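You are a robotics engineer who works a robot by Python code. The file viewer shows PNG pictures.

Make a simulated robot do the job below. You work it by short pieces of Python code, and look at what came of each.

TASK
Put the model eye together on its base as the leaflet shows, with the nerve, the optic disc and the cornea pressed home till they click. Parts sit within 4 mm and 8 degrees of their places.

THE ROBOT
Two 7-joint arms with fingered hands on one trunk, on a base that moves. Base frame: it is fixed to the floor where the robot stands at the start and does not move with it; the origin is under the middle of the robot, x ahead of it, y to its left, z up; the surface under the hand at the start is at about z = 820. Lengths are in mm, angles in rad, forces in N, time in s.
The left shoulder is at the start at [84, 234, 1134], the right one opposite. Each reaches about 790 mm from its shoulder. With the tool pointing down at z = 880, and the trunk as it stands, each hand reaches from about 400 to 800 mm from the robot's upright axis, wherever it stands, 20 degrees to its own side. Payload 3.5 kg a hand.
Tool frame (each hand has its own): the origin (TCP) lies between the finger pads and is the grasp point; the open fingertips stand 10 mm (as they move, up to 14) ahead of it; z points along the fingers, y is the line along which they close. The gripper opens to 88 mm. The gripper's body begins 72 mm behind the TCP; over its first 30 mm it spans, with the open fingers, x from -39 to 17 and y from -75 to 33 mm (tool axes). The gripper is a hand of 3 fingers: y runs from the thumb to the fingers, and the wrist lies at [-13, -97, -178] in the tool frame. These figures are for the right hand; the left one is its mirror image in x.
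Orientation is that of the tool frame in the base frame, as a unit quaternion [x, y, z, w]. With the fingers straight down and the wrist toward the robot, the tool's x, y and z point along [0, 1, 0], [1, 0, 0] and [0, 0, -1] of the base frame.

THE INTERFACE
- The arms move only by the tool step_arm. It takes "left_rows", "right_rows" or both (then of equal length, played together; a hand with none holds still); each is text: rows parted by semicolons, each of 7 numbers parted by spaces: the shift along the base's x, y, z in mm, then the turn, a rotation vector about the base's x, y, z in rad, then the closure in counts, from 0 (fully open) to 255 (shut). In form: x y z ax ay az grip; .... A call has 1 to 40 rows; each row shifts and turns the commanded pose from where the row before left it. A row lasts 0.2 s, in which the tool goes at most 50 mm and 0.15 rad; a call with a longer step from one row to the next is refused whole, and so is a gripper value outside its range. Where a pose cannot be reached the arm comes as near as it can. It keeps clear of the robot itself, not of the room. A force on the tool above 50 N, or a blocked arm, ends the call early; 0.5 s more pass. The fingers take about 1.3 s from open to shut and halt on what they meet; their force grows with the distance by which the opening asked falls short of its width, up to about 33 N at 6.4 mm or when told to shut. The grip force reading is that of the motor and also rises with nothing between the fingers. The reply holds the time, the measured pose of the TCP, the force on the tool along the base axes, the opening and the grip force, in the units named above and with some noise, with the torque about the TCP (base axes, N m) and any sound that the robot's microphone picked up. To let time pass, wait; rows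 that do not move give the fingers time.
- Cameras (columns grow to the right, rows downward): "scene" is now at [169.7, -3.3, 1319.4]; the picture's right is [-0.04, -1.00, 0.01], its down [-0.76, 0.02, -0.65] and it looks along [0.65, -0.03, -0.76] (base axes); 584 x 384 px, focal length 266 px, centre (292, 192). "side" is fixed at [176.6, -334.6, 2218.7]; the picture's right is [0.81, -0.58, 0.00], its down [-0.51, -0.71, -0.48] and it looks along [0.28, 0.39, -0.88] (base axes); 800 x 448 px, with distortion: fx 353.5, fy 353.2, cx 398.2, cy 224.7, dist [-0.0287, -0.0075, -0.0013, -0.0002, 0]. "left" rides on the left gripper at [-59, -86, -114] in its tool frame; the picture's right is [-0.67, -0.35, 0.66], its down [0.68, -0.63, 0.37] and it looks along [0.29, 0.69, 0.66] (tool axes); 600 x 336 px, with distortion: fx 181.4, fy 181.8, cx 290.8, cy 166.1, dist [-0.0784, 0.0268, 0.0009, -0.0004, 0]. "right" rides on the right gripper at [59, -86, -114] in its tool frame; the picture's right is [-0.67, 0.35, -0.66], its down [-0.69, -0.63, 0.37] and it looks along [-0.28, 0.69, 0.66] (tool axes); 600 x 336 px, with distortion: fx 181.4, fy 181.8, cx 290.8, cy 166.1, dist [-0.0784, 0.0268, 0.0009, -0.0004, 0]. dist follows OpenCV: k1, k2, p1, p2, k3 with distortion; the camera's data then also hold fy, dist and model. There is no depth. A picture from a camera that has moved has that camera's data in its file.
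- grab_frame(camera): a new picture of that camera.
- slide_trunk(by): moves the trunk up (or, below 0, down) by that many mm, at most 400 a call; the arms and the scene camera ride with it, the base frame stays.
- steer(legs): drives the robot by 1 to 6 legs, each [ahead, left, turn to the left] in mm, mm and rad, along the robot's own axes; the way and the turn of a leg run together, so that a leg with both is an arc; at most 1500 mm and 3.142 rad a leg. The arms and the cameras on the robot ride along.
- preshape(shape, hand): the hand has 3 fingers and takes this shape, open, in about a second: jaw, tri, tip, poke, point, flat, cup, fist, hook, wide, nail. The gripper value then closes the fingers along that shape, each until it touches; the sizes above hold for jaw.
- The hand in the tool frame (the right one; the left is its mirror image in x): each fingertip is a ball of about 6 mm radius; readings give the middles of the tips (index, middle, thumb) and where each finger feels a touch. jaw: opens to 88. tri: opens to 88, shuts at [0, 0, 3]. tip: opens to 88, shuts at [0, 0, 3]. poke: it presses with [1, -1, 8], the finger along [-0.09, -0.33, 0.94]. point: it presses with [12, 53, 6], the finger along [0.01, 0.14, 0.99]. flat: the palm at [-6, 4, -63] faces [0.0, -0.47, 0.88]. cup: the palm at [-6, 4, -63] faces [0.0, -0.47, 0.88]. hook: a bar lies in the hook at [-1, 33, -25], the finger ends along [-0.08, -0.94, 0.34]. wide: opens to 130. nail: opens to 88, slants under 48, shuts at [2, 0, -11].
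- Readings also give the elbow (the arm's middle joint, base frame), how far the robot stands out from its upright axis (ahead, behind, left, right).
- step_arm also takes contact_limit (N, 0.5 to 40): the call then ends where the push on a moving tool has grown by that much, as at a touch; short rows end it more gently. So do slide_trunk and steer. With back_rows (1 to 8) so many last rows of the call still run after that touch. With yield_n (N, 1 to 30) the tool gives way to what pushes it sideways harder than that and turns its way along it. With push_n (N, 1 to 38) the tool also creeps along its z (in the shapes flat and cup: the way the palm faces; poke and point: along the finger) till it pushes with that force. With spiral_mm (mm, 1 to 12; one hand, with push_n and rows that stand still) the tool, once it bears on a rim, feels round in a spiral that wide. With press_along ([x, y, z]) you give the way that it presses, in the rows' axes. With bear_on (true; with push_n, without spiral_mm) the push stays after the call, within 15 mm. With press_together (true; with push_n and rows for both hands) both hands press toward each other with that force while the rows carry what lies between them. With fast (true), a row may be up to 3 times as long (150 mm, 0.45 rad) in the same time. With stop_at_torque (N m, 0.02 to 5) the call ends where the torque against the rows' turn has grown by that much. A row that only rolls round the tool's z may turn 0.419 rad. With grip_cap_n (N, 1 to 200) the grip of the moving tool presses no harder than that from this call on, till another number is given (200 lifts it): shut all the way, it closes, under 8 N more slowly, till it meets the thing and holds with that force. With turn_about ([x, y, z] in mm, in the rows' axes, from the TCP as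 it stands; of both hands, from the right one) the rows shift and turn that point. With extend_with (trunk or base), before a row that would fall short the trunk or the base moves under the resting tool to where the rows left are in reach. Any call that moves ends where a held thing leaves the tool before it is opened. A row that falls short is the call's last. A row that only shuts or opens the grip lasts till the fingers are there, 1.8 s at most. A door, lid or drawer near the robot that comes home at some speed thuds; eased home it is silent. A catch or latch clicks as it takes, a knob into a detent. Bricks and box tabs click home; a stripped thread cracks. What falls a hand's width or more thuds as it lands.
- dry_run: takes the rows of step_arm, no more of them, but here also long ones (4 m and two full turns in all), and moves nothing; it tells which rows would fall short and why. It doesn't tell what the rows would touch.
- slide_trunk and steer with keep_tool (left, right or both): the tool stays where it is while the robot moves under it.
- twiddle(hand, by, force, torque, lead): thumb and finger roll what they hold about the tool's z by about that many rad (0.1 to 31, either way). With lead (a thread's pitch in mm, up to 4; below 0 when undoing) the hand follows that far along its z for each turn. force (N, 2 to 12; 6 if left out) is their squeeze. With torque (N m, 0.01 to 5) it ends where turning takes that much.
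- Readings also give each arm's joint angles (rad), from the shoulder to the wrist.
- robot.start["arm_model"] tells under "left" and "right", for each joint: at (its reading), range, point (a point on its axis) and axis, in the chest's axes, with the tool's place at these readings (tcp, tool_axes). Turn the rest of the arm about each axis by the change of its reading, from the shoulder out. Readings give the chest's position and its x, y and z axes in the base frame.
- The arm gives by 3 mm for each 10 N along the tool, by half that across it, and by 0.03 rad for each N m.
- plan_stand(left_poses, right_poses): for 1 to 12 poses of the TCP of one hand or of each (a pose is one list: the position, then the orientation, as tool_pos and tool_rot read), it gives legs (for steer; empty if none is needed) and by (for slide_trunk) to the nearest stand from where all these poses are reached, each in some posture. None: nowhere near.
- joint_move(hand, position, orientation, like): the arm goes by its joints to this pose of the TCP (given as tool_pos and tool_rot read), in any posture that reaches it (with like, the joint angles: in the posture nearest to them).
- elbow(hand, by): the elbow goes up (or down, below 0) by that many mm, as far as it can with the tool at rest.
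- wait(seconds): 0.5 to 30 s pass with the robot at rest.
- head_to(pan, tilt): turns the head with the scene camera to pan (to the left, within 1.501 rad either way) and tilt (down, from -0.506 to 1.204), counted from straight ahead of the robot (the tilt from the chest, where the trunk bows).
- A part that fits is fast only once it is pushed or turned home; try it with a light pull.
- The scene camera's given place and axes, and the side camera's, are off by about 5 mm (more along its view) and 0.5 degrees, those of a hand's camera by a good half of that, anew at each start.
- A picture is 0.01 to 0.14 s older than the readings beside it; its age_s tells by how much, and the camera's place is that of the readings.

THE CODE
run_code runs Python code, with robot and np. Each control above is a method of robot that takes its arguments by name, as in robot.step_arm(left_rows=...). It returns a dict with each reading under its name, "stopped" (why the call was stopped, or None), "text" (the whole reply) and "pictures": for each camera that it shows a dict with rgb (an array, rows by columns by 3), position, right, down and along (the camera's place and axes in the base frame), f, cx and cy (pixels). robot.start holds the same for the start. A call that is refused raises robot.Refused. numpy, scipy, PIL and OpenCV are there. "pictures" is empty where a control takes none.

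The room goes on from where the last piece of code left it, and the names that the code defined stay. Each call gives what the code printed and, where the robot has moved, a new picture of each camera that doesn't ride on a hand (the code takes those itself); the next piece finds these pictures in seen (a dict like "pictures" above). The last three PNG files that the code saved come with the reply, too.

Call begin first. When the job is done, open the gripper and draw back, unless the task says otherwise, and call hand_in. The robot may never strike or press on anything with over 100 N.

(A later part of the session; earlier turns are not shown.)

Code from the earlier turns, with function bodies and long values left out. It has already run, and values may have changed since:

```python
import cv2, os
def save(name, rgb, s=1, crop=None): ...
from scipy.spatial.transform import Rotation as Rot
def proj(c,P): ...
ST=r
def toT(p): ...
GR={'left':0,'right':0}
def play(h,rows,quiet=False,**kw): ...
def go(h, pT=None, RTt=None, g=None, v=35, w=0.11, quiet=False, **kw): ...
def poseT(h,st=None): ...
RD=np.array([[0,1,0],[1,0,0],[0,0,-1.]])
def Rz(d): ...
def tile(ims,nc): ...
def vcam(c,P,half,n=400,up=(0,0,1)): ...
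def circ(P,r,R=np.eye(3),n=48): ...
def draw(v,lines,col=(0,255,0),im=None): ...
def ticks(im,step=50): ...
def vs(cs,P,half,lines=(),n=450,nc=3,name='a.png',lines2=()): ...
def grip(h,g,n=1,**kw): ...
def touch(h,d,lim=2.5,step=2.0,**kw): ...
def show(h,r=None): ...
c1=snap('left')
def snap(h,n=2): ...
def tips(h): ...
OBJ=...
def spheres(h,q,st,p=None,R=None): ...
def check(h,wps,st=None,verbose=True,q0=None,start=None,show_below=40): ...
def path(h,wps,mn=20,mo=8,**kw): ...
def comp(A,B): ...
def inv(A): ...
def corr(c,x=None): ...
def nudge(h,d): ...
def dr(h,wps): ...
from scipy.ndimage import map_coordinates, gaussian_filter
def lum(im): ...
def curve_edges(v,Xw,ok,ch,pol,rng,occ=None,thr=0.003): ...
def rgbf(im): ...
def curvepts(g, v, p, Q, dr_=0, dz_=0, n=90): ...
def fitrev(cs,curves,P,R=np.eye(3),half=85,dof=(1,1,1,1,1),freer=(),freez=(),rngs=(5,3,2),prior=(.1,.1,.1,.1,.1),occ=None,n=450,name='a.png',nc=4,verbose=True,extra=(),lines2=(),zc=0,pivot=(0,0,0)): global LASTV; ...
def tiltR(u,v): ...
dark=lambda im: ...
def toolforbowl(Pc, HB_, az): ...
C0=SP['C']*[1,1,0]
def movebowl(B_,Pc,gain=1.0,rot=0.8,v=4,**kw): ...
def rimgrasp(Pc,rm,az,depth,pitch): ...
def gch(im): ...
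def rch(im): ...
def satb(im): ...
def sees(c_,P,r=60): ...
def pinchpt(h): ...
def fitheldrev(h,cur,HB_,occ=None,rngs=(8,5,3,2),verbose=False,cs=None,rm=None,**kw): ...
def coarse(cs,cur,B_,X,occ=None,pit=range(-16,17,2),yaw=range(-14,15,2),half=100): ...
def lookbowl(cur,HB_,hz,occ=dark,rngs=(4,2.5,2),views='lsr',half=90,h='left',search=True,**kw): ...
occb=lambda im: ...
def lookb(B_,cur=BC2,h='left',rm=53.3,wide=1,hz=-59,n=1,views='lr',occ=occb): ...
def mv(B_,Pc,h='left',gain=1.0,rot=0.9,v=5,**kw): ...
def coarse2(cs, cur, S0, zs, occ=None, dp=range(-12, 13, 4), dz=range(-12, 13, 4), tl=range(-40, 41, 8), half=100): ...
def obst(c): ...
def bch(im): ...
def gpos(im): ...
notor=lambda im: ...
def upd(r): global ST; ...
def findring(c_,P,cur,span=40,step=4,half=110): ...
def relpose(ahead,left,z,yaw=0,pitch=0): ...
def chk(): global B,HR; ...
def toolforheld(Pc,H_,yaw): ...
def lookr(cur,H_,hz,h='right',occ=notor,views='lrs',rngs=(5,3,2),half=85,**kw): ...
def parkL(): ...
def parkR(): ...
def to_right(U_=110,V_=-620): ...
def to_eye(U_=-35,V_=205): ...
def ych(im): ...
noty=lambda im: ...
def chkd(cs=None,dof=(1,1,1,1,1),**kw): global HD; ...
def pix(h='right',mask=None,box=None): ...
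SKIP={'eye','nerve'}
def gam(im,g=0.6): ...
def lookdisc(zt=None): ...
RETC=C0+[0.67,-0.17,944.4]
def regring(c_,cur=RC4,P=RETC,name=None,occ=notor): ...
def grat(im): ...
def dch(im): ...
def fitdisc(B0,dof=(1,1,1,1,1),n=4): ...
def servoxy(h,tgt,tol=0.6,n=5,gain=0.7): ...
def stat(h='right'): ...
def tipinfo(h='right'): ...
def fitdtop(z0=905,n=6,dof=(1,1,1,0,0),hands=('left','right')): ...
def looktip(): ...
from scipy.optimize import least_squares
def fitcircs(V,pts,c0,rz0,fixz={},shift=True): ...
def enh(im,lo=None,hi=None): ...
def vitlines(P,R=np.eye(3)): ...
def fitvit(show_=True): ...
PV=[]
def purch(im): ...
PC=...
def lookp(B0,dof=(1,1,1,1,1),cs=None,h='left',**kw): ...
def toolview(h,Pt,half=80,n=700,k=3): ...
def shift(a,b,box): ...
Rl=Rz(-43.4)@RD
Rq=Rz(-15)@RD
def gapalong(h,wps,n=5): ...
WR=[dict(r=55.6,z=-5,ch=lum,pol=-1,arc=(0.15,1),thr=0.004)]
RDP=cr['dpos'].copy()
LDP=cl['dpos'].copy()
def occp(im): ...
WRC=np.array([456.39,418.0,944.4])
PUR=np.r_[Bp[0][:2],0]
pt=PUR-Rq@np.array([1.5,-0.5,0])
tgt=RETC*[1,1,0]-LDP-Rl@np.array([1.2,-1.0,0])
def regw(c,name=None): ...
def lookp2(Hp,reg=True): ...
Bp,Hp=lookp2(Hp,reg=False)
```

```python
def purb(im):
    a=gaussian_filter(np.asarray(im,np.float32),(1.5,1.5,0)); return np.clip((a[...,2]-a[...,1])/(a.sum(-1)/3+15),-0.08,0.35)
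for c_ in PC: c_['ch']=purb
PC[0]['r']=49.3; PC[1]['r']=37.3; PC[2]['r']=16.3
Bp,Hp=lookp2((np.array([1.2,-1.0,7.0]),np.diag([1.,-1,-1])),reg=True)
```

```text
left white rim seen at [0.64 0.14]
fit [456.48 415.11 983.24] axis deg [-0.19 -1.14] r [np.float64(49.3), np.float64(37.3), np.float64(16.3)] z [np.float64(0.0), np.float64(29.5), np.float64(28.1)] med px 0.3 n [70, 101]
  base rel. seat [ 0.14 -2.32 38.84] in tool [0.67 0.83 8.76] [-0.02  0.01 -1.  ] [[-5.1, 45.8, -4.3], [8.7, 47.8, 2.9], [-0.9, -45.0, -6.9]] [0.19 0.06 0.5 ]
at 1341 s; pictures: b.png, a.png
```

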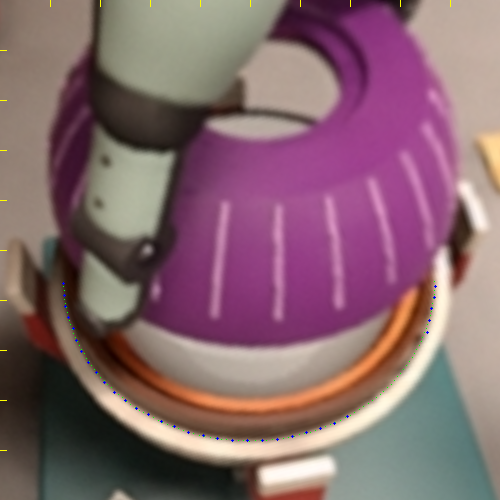

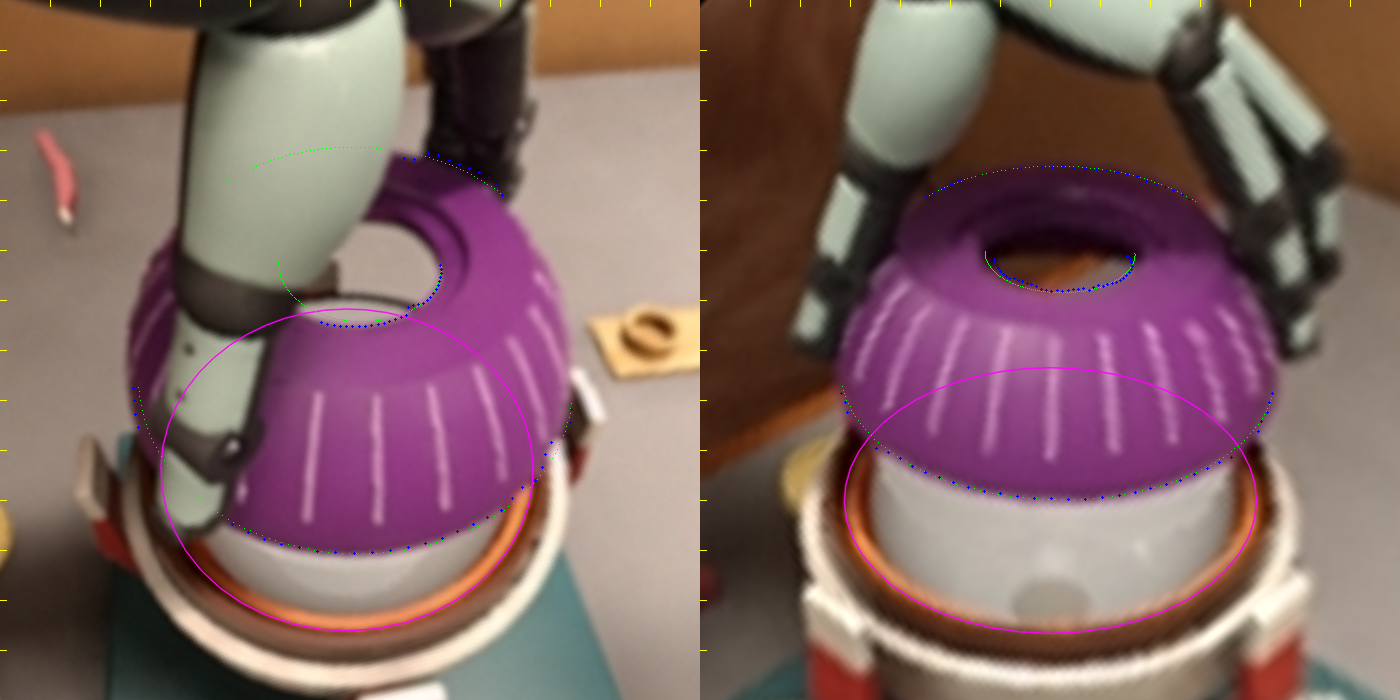

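```python
p,R=poseT('left')
go('left',p+[-0.1,2.1,-28],v=7,quiet=True,contact_limit=2.5); show('left')
Bp,Hp=lookp2(Hp,reg=True)
```

```text
left T [456.1 418.5 963.8] F [-0.1  -0.03 -1.  ] open 90.8 gf 4.8 elb [ 126.  582. 1208.]  ['left_touch: [[-4.7, 45.8, -4.7], [8.8, 48.4, 3.1], [-1.0, -45.1, -7.0]]']
left white rim seen at [0.9  0.38]
fit [457.68 418.   954.31] axis deg [-3.1   0.82] r [np.float64(49.3), np.float64(37.3), np.float64(16.3)] z [np.float64(0.0), np.float64(29.5), np.float64(28.1)] med px 0.25 n [68, 78]
  base rel. seat [1.34 0.57 9.91] in tool [1.65 1.91 9.49] [-0.03 -0.05 -1.  ] [[-4.7, 45.8, -4.7], [8.8, 48.4, 3.1], [-1.0, -45.1, -7.0]] [-0.1  -0.03 -1.  ]
at 1342 s; pictures: scene, side, b.png, a.png
```

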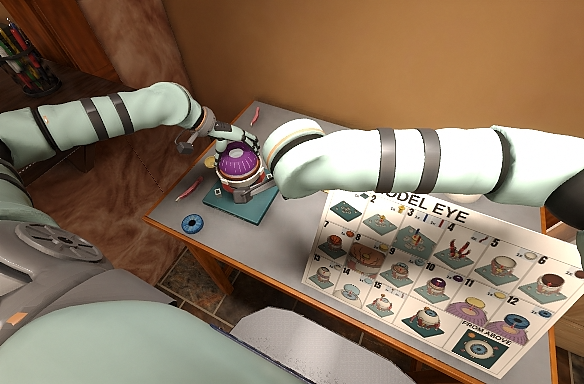

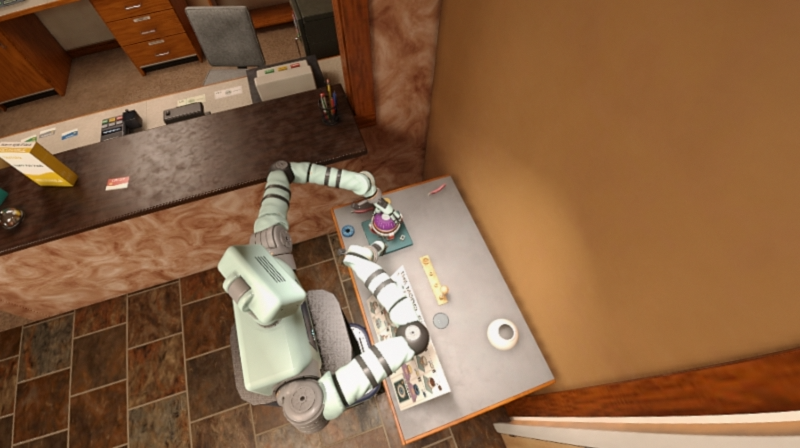

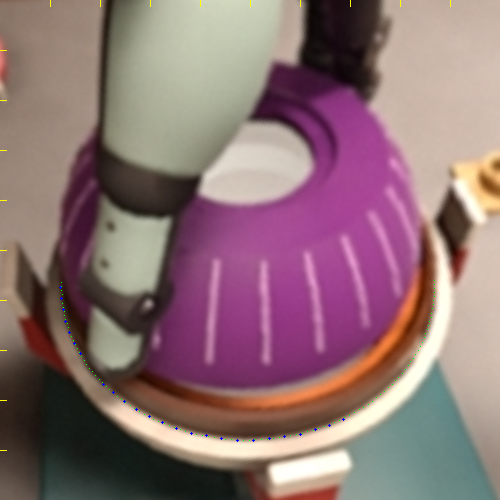

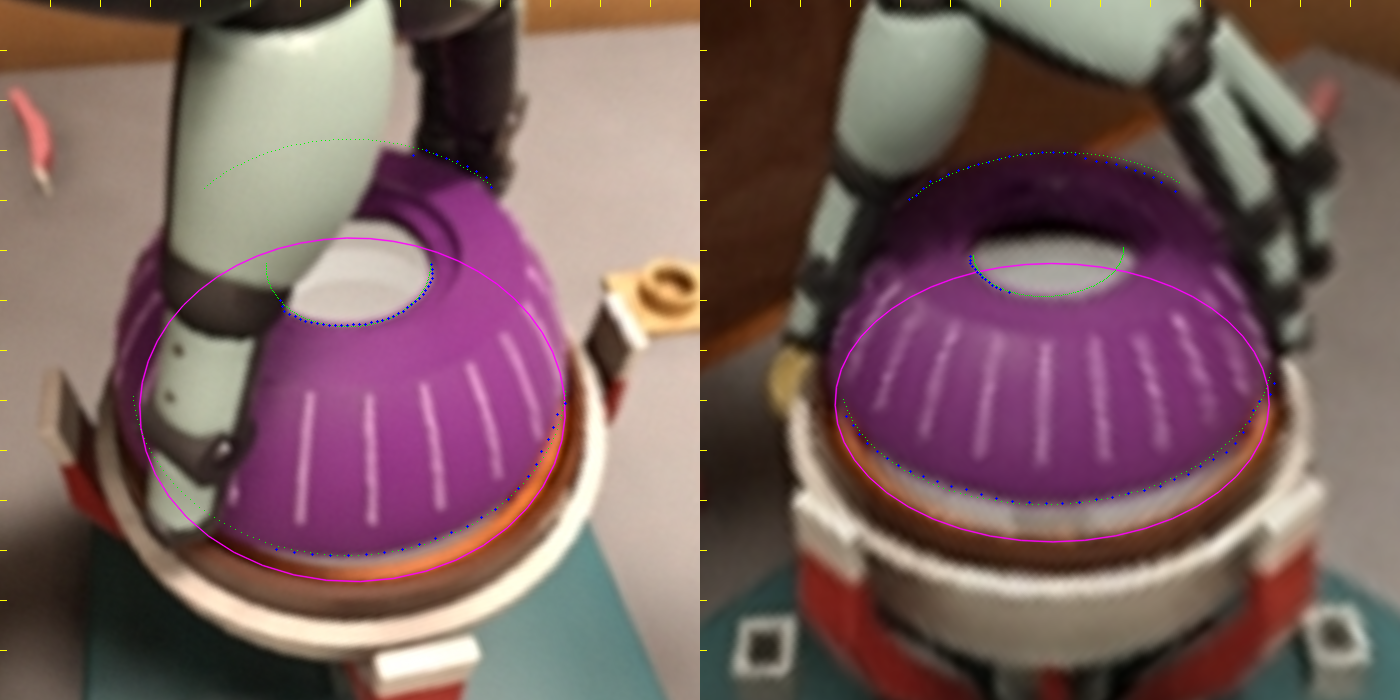

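```python
from scipy.spatial import ConvexHull
def revpts(prof,n=72):
    a=np.linspace(0,2*np.pi,n,endpoint=False)
    return np.concatenate([np.c_[r_*np.cos(a),r_*np.sin(a),np.full(n,z)] for r_,z in prof])
def fitsil(cs,prof,B0,ch,thr,occf=None,half=80,zc=10,n=700,dof=(1,1,1,1,1),prior=(.02,)*5,name='a.png',lines2=(),gate=(5,3,2),extra=None,bias=0.0):
    M=revpts(prof); V=[vcam(corr(c),B0[0]+[0,0,zc],half,n) for c in cs]; E=[]; mm=2*half/n
    for v in V:
        a=ch(v['rgb']); m=(a>thr).astype(np.uint8); cn,_=cv2.findContours(m,cv2.RETR_LIST,cv2.CHAIN_APPROX_NONE)
        e=np.concatenate([c[::6,0] for c in cn if len(c)>60]).astype(float)
        bad=(np.asarray(v['rgb']).sum(-1)==0).astype(np.uint8); bad=cv2.dilate(bad,np.ones((9,9)))
        if occf is not None: bad=bad|occf(v).astype(np.uint8)
        E.append(e[bad[e[:,1].astype(int),e[:,0].astype(int)]==0])
    dof=np.array(dof,bool)
    def pose_(x):
        y=np.zeros(5); y[dof]=x; return B0[0]+y[:3],Rot.from_rotvec([y[3]/50,y[4]/50,0]).as_matrix()@B0[1]
    def sd(x):
        p,R=pose_(x); out=[]
        for v,e in zip(V,E):
            H=ConvexHull(proj(v,p+M@R.T)).equations; out.append((e@H[:,:2].T+H[:,2]).max(1)*mm-bias)
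        return out
    x=np.zeros(dof.sum())
    for g in gate:
        K=[np.abs(d)<g for d in sd(x)]
        s=least_squares(lambda x: np.r_[np.concatenate([d[k] for d,k in zip(sd(x),K)]),x*np.array(prior)[dof]*5],x,loss='soft_l1',f_scale=0.4); x=s.x
    p,R=pose_(x); ims=[]
    for v,e,k in zip(V,E,K):
        im=draw(v,lines2,(255,0,255),v['rgb'].copy()); P2=proj(v,p+M@R.T); hv=P2[ConvexHull(P2).vertices]
        im=np.ascontiguousarray(im); cv2.polylines(im,[hv.round().astype(np.int32)],True,(0,255,0),1)
        for q in e[k]: cv2.circle(im,(int(q[0]),int(q[1])),1,(0,120,255),-1)
        ims.append(ticks(im))
    if name: save(name,tile(ims,min(3,len(ims))))
    print('sil',p,'axis',np.degrees(R[:2,2]),'med %.2f'%np.median(np.abs(s.fun)),[int(k.sum()) for k in K]); return p,R
def fingerocc(h):
    def f(v):
        m=np.zeros(v['rgb'].shape[:2],np.uint8)
        for c,r_,nm in spheres(h,ST[h+'_joint angles'],ST):
            if nm in('finger','knuckle','palm'):
                d=np.linalg.norm(c-v['position']); 
                if np.linalg.norm(c-poseT(h)[0]-0)<200:
                    u=proj(v,c); cv2.circle(m,(int(u[0]),int(u[1])),int((r_+3)*v['f']/d),1,-1)
        return m
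    return f
PPROF=[(np.sqrt(50.1**2-(z+4)**2),z) for z in np.linspace(0,29.5,10)]+[(24,31.5)]
b=fitsil(PV,PPROF,(np.array([753.7,279,820.]),np.eye(3)),purb,0.05,name='b.png',half=62)
cl=regw(snap('left',2)); cr=snap('right',2); cr['dpos']=RDP
Bs=fitsil([cl,cr],PPROF,(Bp[0],np.eye(3)),purb,0.05,lines2=[circ(RETC,50.2)]); print(Bs[0]-RETC)
```

```text
sil [752.4  278.68 822.84] axis [-1.28 -0.91] med 0.22 [256, 257, 219]
left white rim seen at [0.8 0.2]
sil [457.84 419.26 953.71] axis [-2.41 -2.04] med 0.37 [150, 183]
[1.49 1.83 9.31]
at 1342 s; pictures: a.png
```

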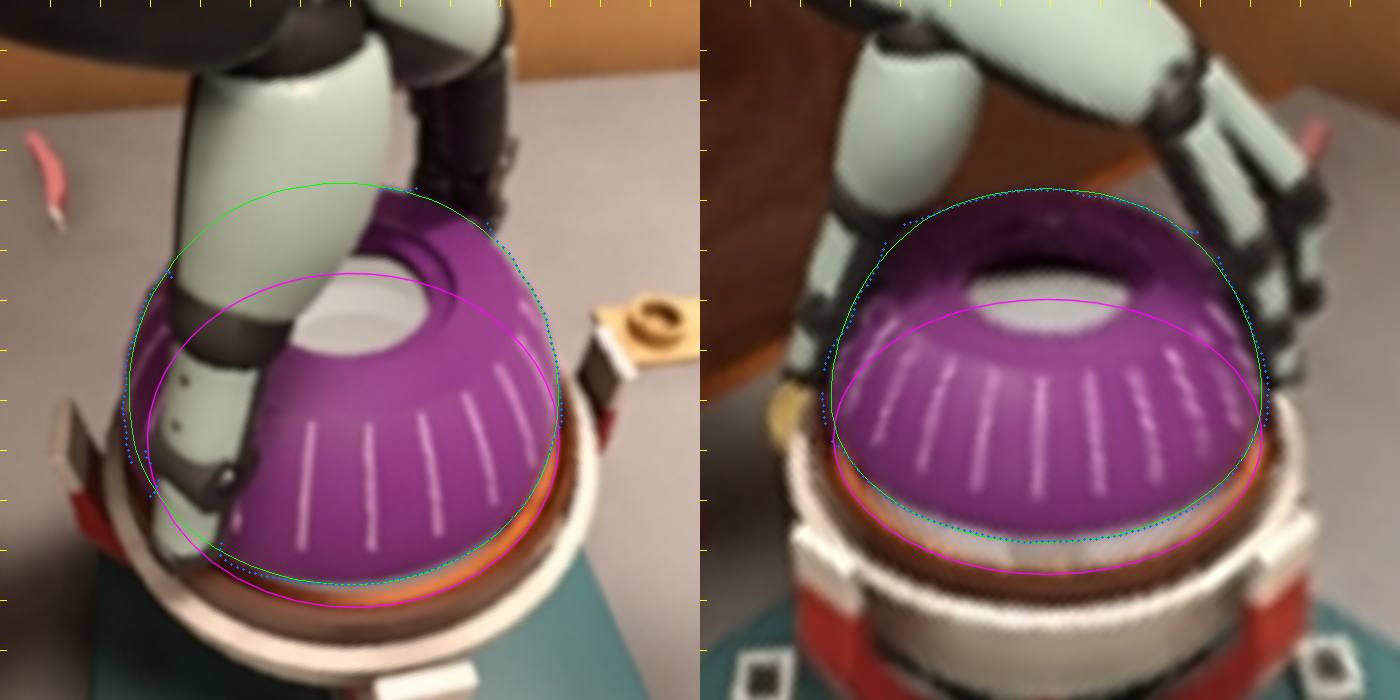

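```python
nudge('left',[-1.2,-1.6,-2]); 
r=touch('left',[0,0,-11],lim=1.8,step=1.0); show('left')
cl=regw(snap('left',2)); cr=snap('right',2); cr['dpos']=RDP
Bs=fitsil([cl,cr],PPROF,(RETC+[0,0,2],np.eye(3)),purb,0.05,lines2=[circ(RETC,50.2)],bias=0.5); print(Bs[0]-RETC)
```

```text
left T [455.26 416.38 955.5 ] F [ 0.74  0.32 -0.3 ] open 90.7 gf 4.2 elb [ 131.  579. 1204.] STOP stopped in row 8 (left hand): the force on the tool changed by as much as was asked; the commanded pose now lies on the row's line, as far along as th ['left_touch: [[-4.8, 46.1, -3.6], [9.5, 49.2, 4.5], [-1.3, -45.0, -5.5]]']
left T [455.26 416.38 955.5 ] F [ 0.74  0.32 -0.3 ] open 90.7 gf 4.2 elb [ 131.  579. 1204.] STOP stopped in row 8 (left hand): the force on the tool changed by as much as was asked; the commanded pose now lies on the row's line, as far along as th ['left_touch: [[-4.8, 46.1, -3.6], [9.5, 49.2, 4.5], [-1.3, -45.0, -5.5]]']
left white rim seen at [ 0.64 -0.68]
sil [456.99 417.91 945.05] axis [ 0.  -0.4] med 0.27 [153, 189]
[0.64 0.47 0.65]
at 1345 s; pictures: scene, side, a.png
```

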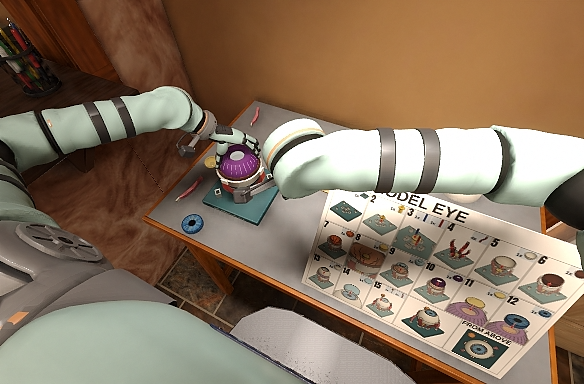

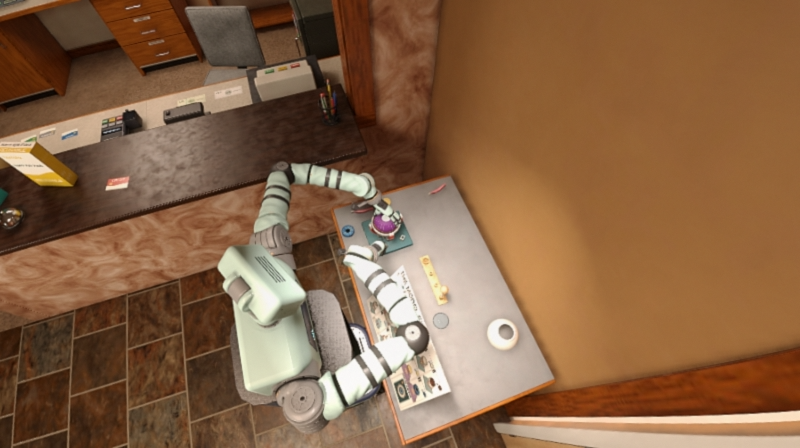

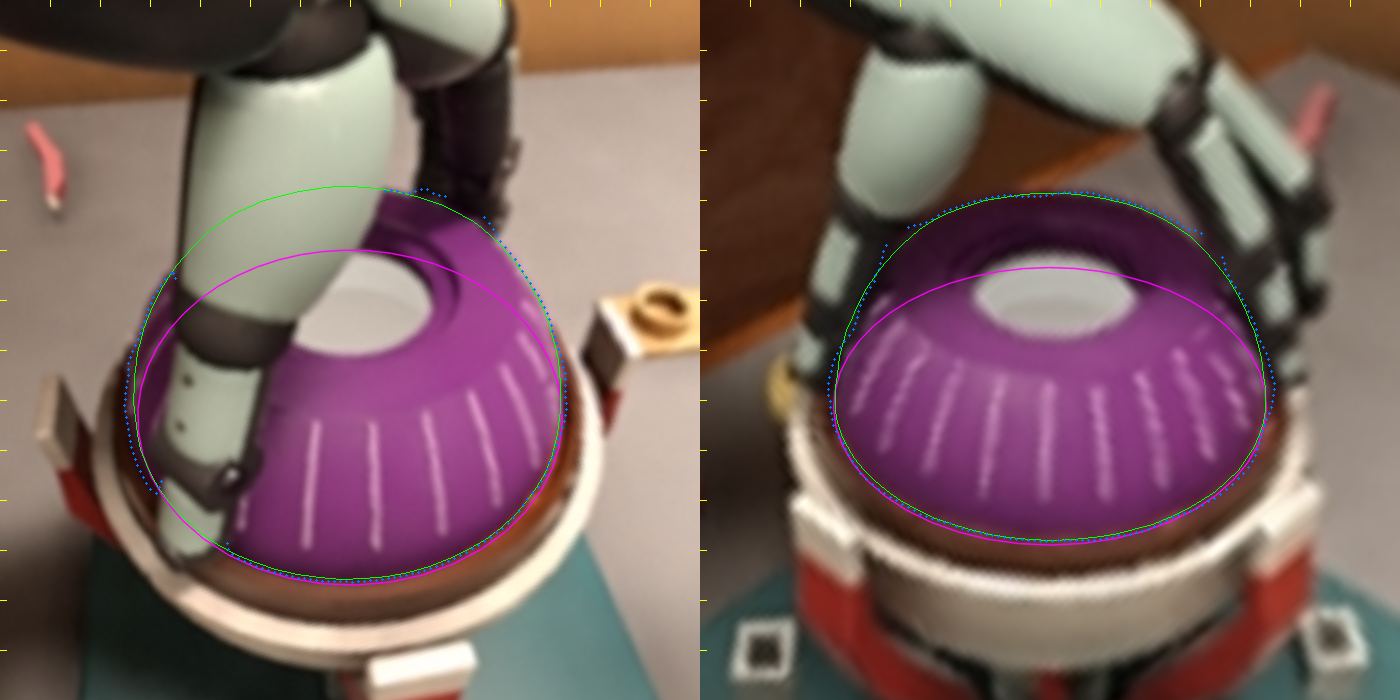

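```python
play('left',[[0]*6+[80],[0]*6+[68],[0]*6+[56],[0]*6+[44],[0]*6+[35],[0]*6+[35]],quiet=True); show('left')
p,R=poseT('left'); go('left',p+[0,0,15],v=4,quiet=True); go('left',p+[0,0,62],g=10,v=12,quiet=True)
upd(robot.wait(seconds=0.5))
cl=regw(snap('left',4)); cr=regw(snap('right',4))
Bs=fitsil([cl,cr],PPROF,(RETC+[0,0,0],np.eye(3)),purb,0.05,lines2=[circ(RETC,50.2)],bias=0.5,name='b.png'); print(Bs[0]-RETC)
Bp=fitrev([cl,cr],PC,*Bs,half=70,n=700,zc=10,rngs=(3,2),prior=(.05,)*5); print(Bp[0]-RETC)
```

```text
left T [455.39 416.31 955.5 ] F [-0.85  0.06 -0.1 ] open 112.9 gf 0.0 elb [ 127.  581. 1202.]  ['left_mean force: [0.06, 0.03, 0.06]', 'right_mean force: [0.02, 0.1, -0.06]']
left white rim seen at [1.16 0.82]
right white rim seen at [2.18 3.32]
sil [456.46 418.65 945.45] axis [-0.54 -1.75] med 0.30 [181, 194]
[0.11 1.21 1.05]
fit [456.06 418.99 944.65] axis deg [-1.84 -2.19] r [np.float64(49.3), np.float64(37.3), np.float64(16.3)] z [np.float64(0.0), np.float64(29.5), np.float64(28.1)] med px 0.29 n [98, 107]
[-0.28  1.56  0.25]
at 1351 s; pictures: scene, side, b.png, a.png
```

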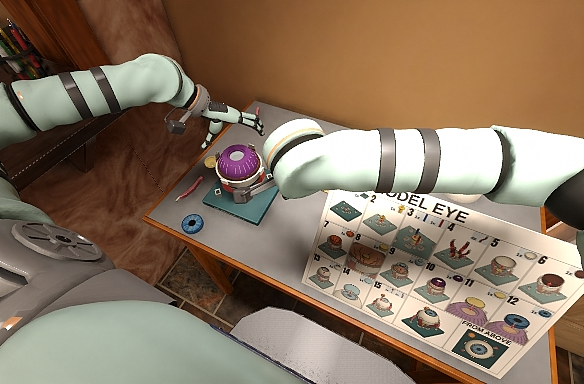

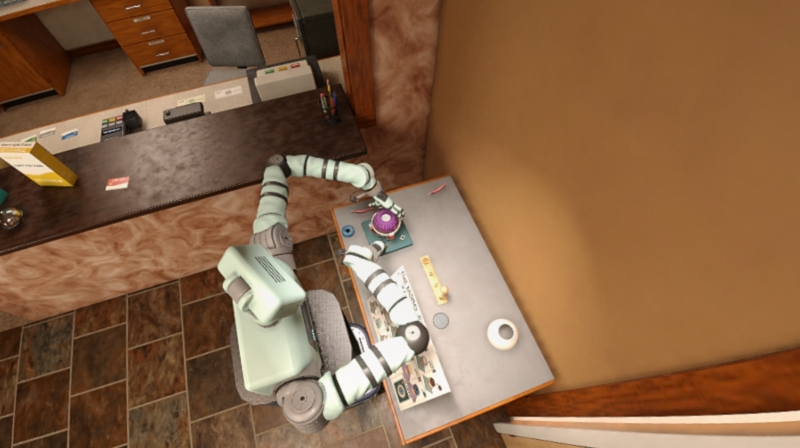

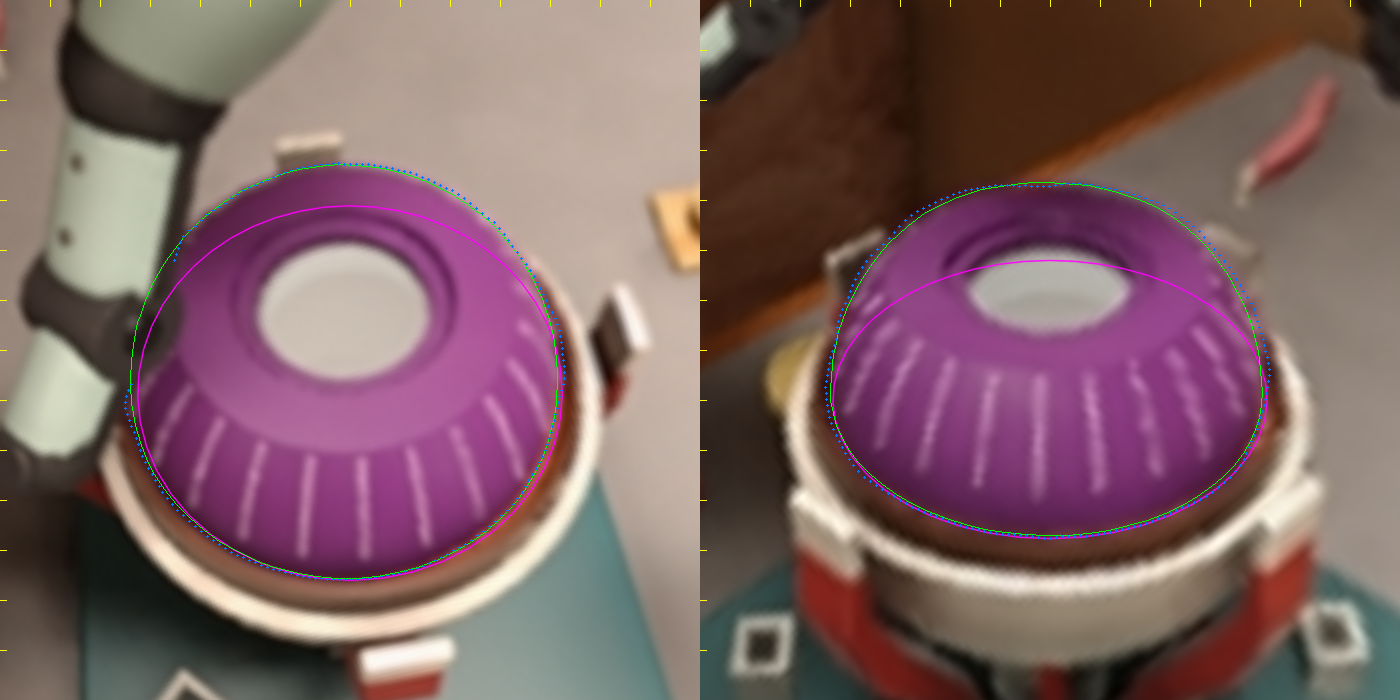

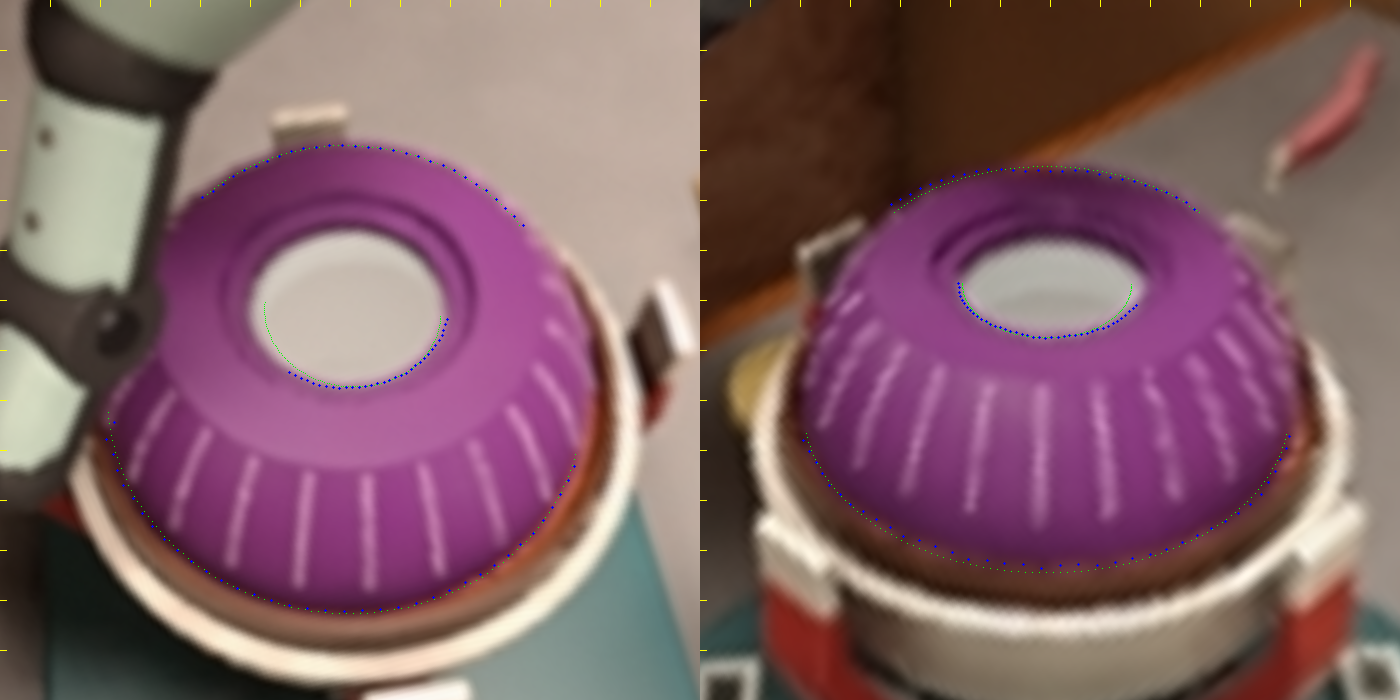

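```python
OBJ.pop('purple',None); OBJ['eye']=[455.7,417.6,61,978]
upd(robot.preshape(shape='jaw',hand='left')); GR['left']=0
w=[(C0+[0,0,1040],Rl),(np.array([480,530,1030.]),Rz(-65)@RD),(np.array([490,545,985.]),Rz(-75)@RD)]
check('left',w); dr('left',w)
```

```text
[ 456.  418. 1040.] ik 0.001 {} elb [ 120.  587. 1254.] q [ 0.46  1.57 -0.51  1.88  2.07 -1.   -0.16]
[ 480.  530. 1030.] ik 0.000 {} elb [ 163.  572. 1215.] q [ 0.61  1.37 -0.49  1.22  2.53 -1.62 -0.8 ]
[490. 545. 985.] ik 0.000 {'counter': (31, 'wrist'), 'mW': (36, 'finger'), 'eye': (22, 'finger')} elb [ 202.  549. 1188.] q [ 0.72  1.21 -0.54  0.93  2.54 -1.83 -1.  ]
every row is in reach
at 1352 s; pictures: scene, side
```

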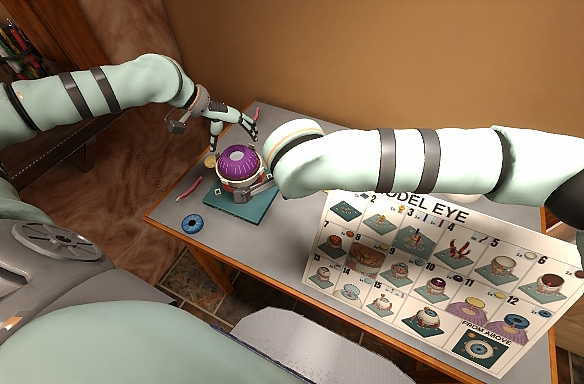

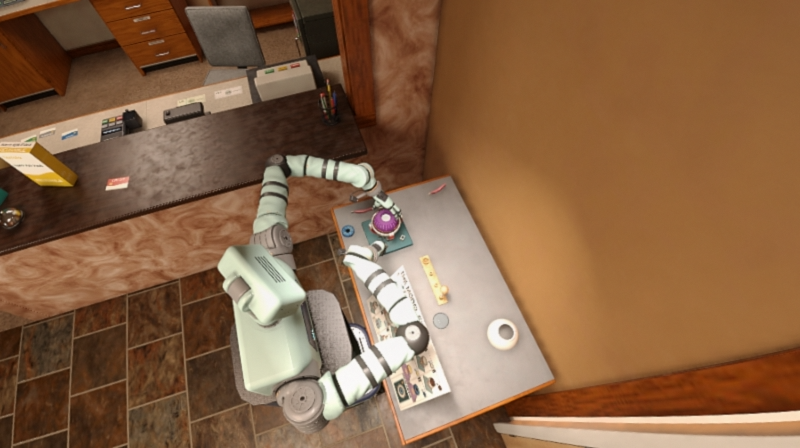

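```python
w=[(C0+[0,0,1040],Rl),(np.array([490,540,1030.]),Rz(-38)@RD),(np.array([505,552,965.]),Rz(-38)@RD)]
check('left',w)
path('left',w,v=25,mn=25); upd(robot.wait(seconds=0.5))
c1=snap('left',4)
V=vs([c1],C0+[0,0,945],70,n=800,name='b.png')
V=vs([c1],np.array([500,580,825.]),50,n=600)
```

```text
[ 456.  418. 1040.] ik 0.001 {} elb [ 120.  587. 1254.] q [ 0.46  1.57 -0.51  1.88  2.07 -1.   -0.16]
[ 490.  540. 1030.] ik 0.000 {} elb [ 131.  584. 1232.] q [ 0.47  1.48 -0.47  1.41  2.29 -1.18 -0.47]
[505. 552. 965.] ik 0.000 {'counter': (23, 'wrist')} elb [ 152.  571. 1189.] q [ 0.49  1.32 -0.51  1.23  2.23 -1.16 -0.61]
[ 456.  418. 1040.] ik 0.001 {} elb [ 120.  587. 1254.] q [ 0.46  1.57 -0.51  1.88  2.07 -1.   -0.16]
[ 490.  540. 1030.] ik 0.000 {} elb [ 131.  584. 1232.] q [ 0.47  1.48 -0.47  1.41  2.29 -1.18 -0.47]
[505. 552. 965.] ik 0.000 {'counter': (23, 'wrist')} elb [ 152.  571. 1189.] q [ 0.49  1.32 -0.51  1.23  2.23 -1.16 -0.61]
Traceback (most recent call last):
  File "code300", line 3, in <module>
    path('left',w,v=25,mn=25); upd(robot.wait(seconds=0.5))
    ~~~~^^^^^^^^^^^^^^^^^^^^^
  File "code58", line 42, in path
    assert safe(h,wps,mn,mo),'unsafe'
           ~~~~^^^^^^^^^^^^^
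AssertionError: unsafe
at 1352 s; pictures: none, as the robot has not moved
```

```python
w=[(C0+[0,0,1040],Rl),(np.array([495,530,1030.]),Rz(-33)@RD),(np.array([515,545,975.]),Rz(-33)@RD)]
path('left',w,v=25,mn=25); upd(robot.wait(seconds=0.5))
c1=snap('left',4)
V=vs([c1],C0+[0,0,945],70,n=800,name='b.png')
V=vs([c1],np.array([500,580,825.]),50,n=600)
```

```text
left T [515.57 545.46 974.6 ] F [-0.38 -0.11 -0.2 ] open 86.2 gf 0.1 elb [ 157.  568. 1194.]
at 1356 s; pictures: scene, side, b.png, a.png
```

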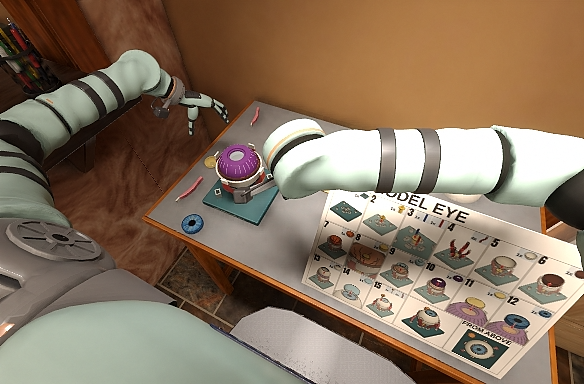

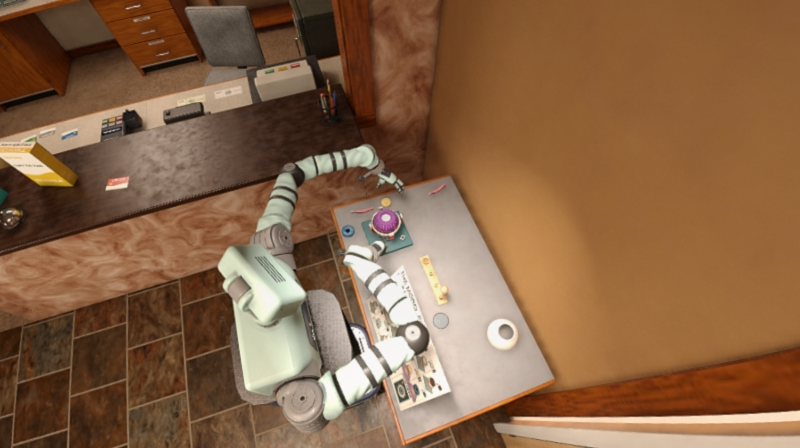

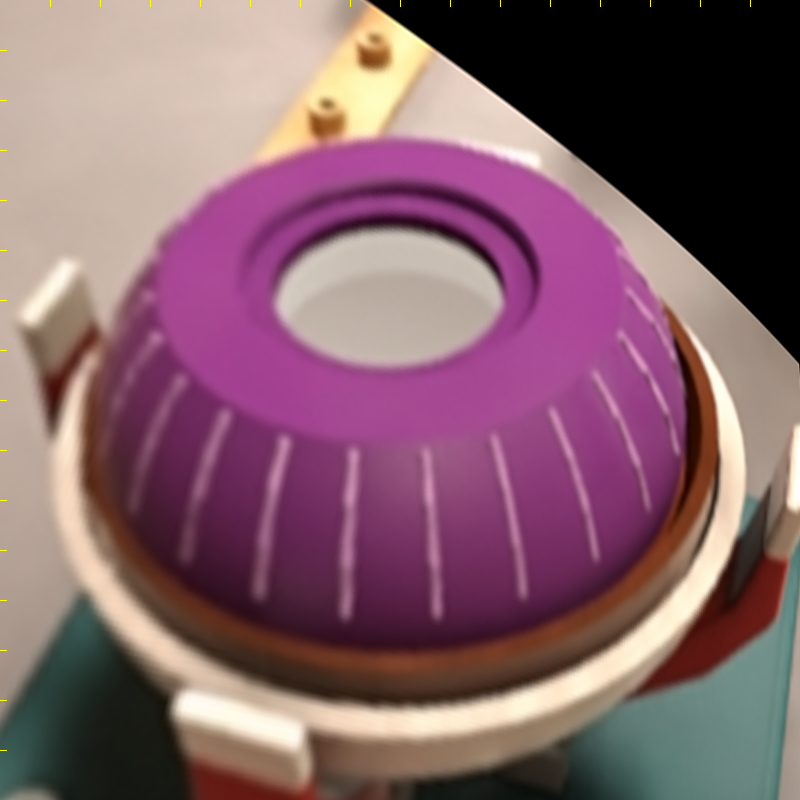

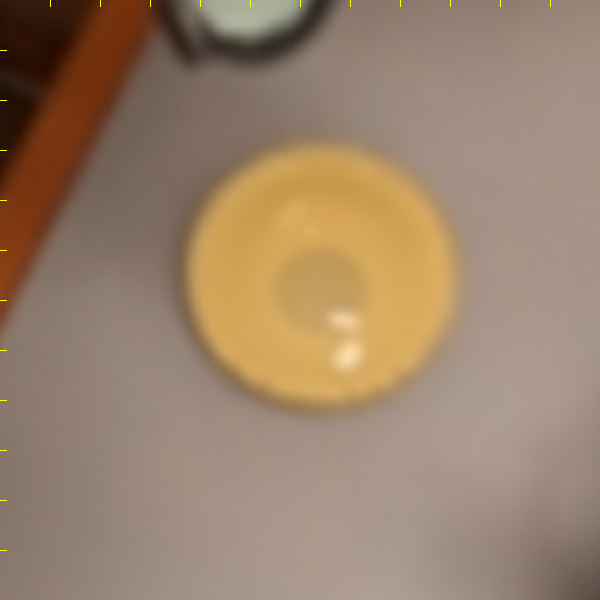

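```python
c1=regw(c1,'b.png')
def holech(im): return -lum(im)
PC2=[dict(r=37.3,z=29.8,ch=purb,pol=1,arc=(-1,-0.6),thr=0.002),dict(r=17.5,z=27,ch=purb,pol=-1,arc=(0.0,1),thr=0.002),dict(r=17.5,z=24.5,ch=lum,pol=1,arc=(-1,-0.2),thr=0.004)]
Bp=fitrev([cl,cr,c1],PC2,RETC,half=62,n=600,zc=15,rngs=(3,2,1.5),prior=(.02,)*5,freer=[0,1,2],freez=[1,2],nc=3,name='c.png'); print(Bp[0]-RETC,'top',Bp[0]+Bp[1][:,2]*30-RETC)
Bs=fitsil([cl,cr,c1],PPROF[:-1],(RETC+[0,0,0],np.eye(3)),purb,0.05,lines2=[circ(RETC+[0,0,1.9],51.4),circ(RETC+[0,0,1.9],55.2)],bias=0.5,name='a.png',n=600,half=65); print(Bs[0]-RETC)
```

```text
left white rim seen at [-0.44 -1.04]
fit [457.73 418.9  943.97] axis deg [ 0.08 -0.13] r [np.float64(36.1), np.float64(18.6), np.float64(18.4)] z [np.float64(29.8), np.float64(27.9), np.float64(24.1)] med px 0.13 n [111, 103, 111]
[ 1.38  1.47 -0.43] top [ 1.42  1.4  29.57]
sil [456.75 418.9  944.91] axis [-0.32 -2.22] med 0.33 [191, 205, 209]
[0.4  1.47 0.51]
at 1356 s; pictures: b.png, c.png, a.png
```

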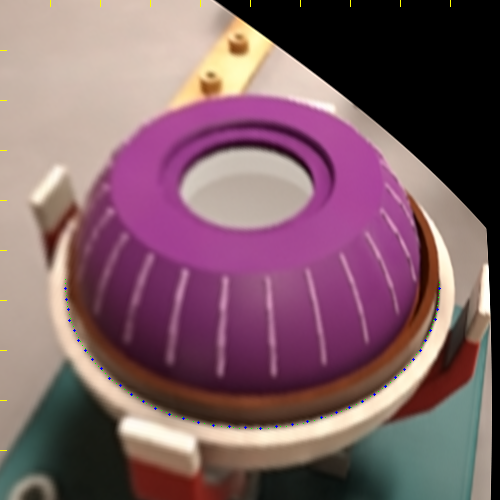

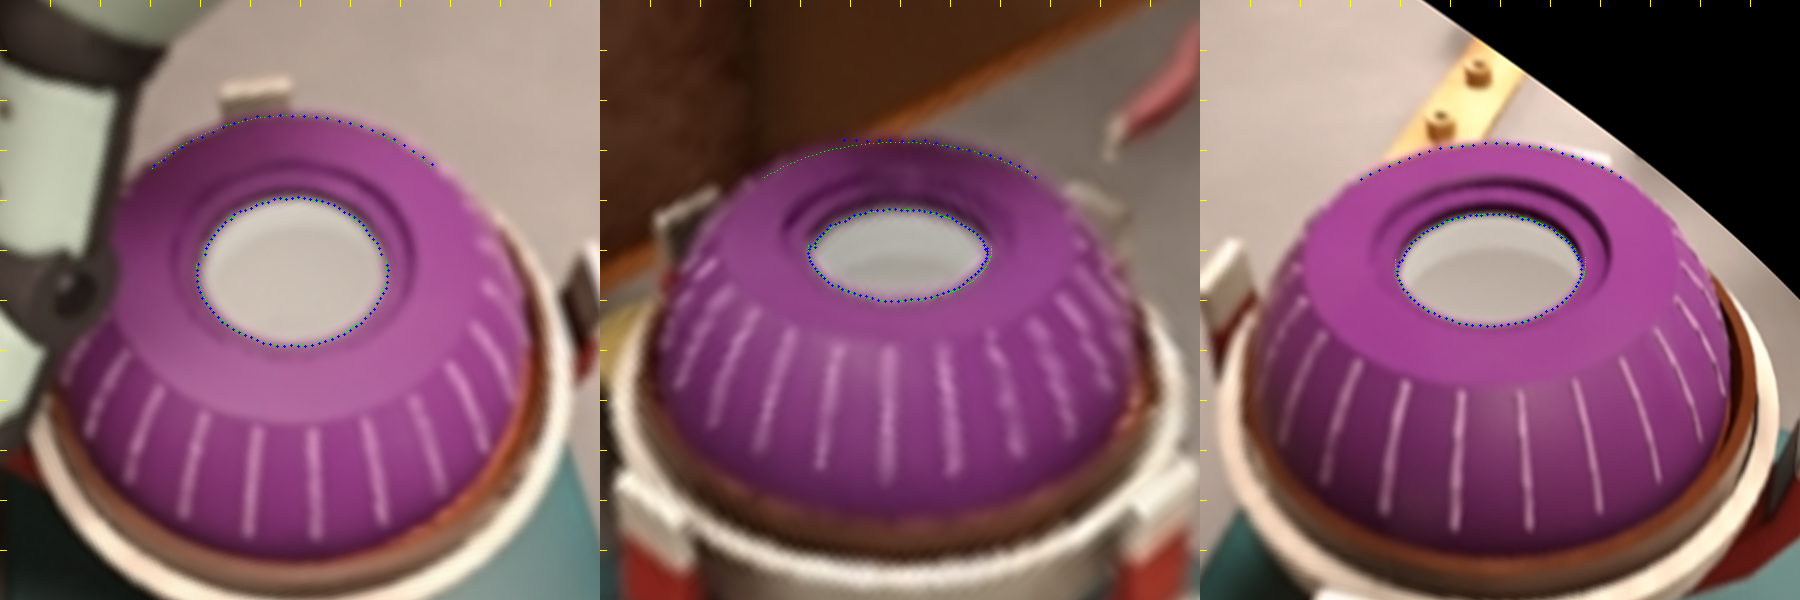

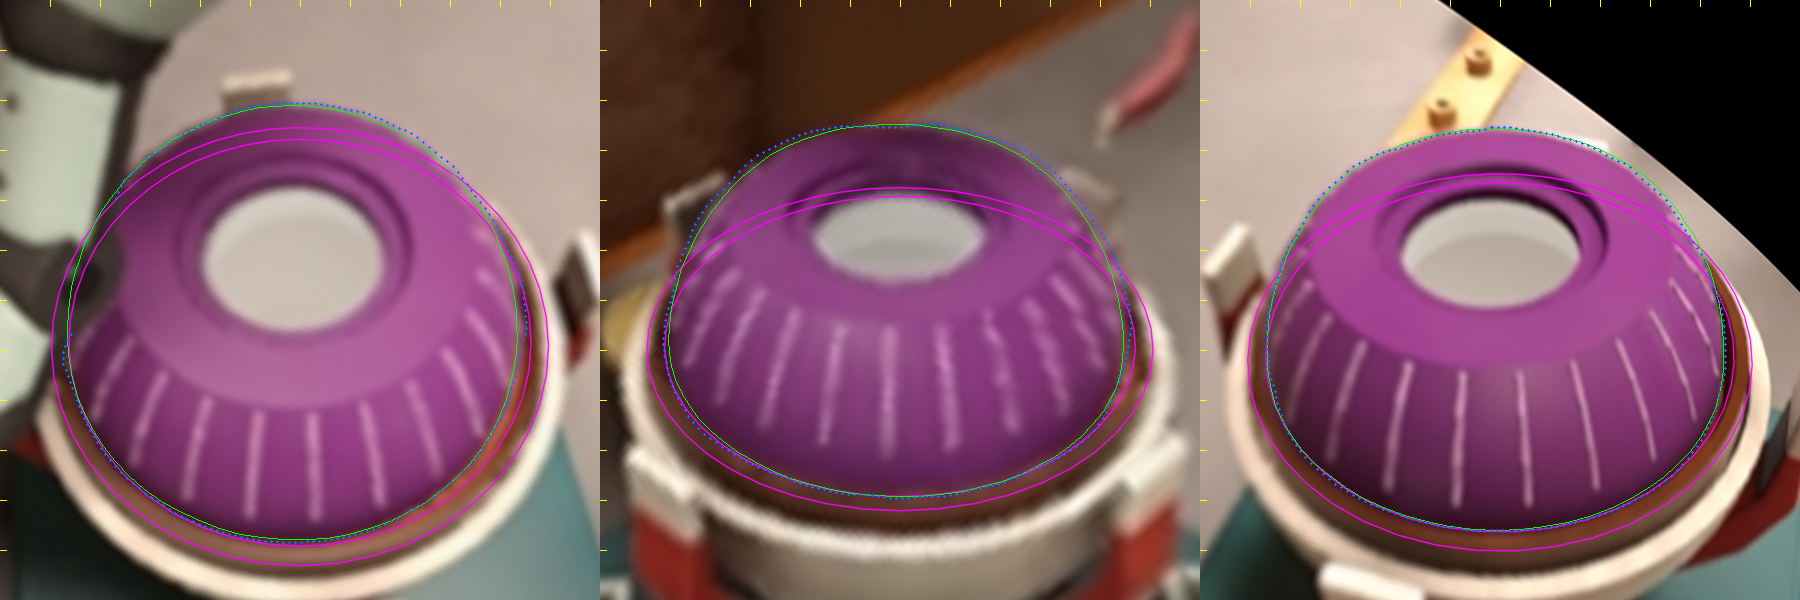

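```python
PC2=[dict(r=36.1,z=29.8,ch=purb,pol=1,arc=(-1,-0.6),thr=0.002),dict(r=18.6,z=27.9,ch=purb,pol=-1,arc=(0.0,1),thr=0.002),dict(r=18.4,z=24.1,ch=lum,pol=1,arc=(-1,-0.2),thr=0.004)]
Pc=Bp[0]*[1,1,0]
ex=Rl[:,0]; ey=Rl[:,1]; print(ex,ey)
pp=Pc+[0.8,0.3,0]+ex*68-ey*6
grip('left',255,1,grip_cap_n=4)
w=[(np.r_[poseT('left')[0][:2],1000],Rl),(pp+[0,0,1000],Rl),(pp+[0,0,958],Rl)]
check('left',w); dr('left',w)
go('left',*w[0],v=15,quiet=True); go('left',*w[1],v=15,quiet=True); go('left',*w[2],v=7,quiet=True,contact_limit=2); show('left'); print(ST['left_fingertips'])
def lookp3(show_=True):
    cl=regw(snap('left',2)); cr=regw(snap('right',2))
    B_=fitrev([cl,cr],PC2,Pc+[0,0,944],dof=(1,1,0,0,0),half=80,n=700,zc=10,rngs=(3,2,1.5),prior=(.02,)*5,lines2=[circ(t+cl['dpos'],6) for t in tips('left')],verbose=False); print('purple rel. C0',B_[0]-C0,'TCP r',(poseT('left')[0]-Pc)@ex,poseT('left')[0][2],ST.get('left_touch')); return B_
b=lookp3()
```

```text
[0.69 0.73 0.  ] [ 0.73 -0.69  0.  ]
[ 516.  546. 1000.] ik 0.000 {} elb [ 169.  567. 1197.] q [ 0.59  1.31 -0.49  1.19  2.28 -1.33 -0.6 ]
[ 501.  473. 1000.] ik 0.000 {'eye': (13, 'finger')} elb [ 151.  575. 1205.] q [ 0.52  1.37 -0.52  1.52  2.13 -1.14 -0.39]
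[501. 473. 958.] ik 0.001 {'mN': (26, 'finger'), 'mW': (24, 'finger'), 'eye': (-2, 'finger')} elb [ 152.  570. 1182.] q [ 0.48  1.3  -0.54  1.47  2.08 -1.08 -0.46]
every row is in reach
left T [500.93 473.71 957.3 ] F [ 0.6   0.07 -0.8 ] open 0.2 gf 4.2 elb [ 153.  567. 1184.]  
[[-5.7, 2.0, 2.5], [9.7, 1.1, 2.9], [-0.1, -4.4, 2.0]]
left white rim seen at [ 0.24 -0.75]
right white rim seen at [2.18 3.35]
purple rel. C0 [  2.33   0.98 944.  ] TCP r 69.50692290023669 957.3 None
at 1364 s; pictures: scene, side, a.png
```

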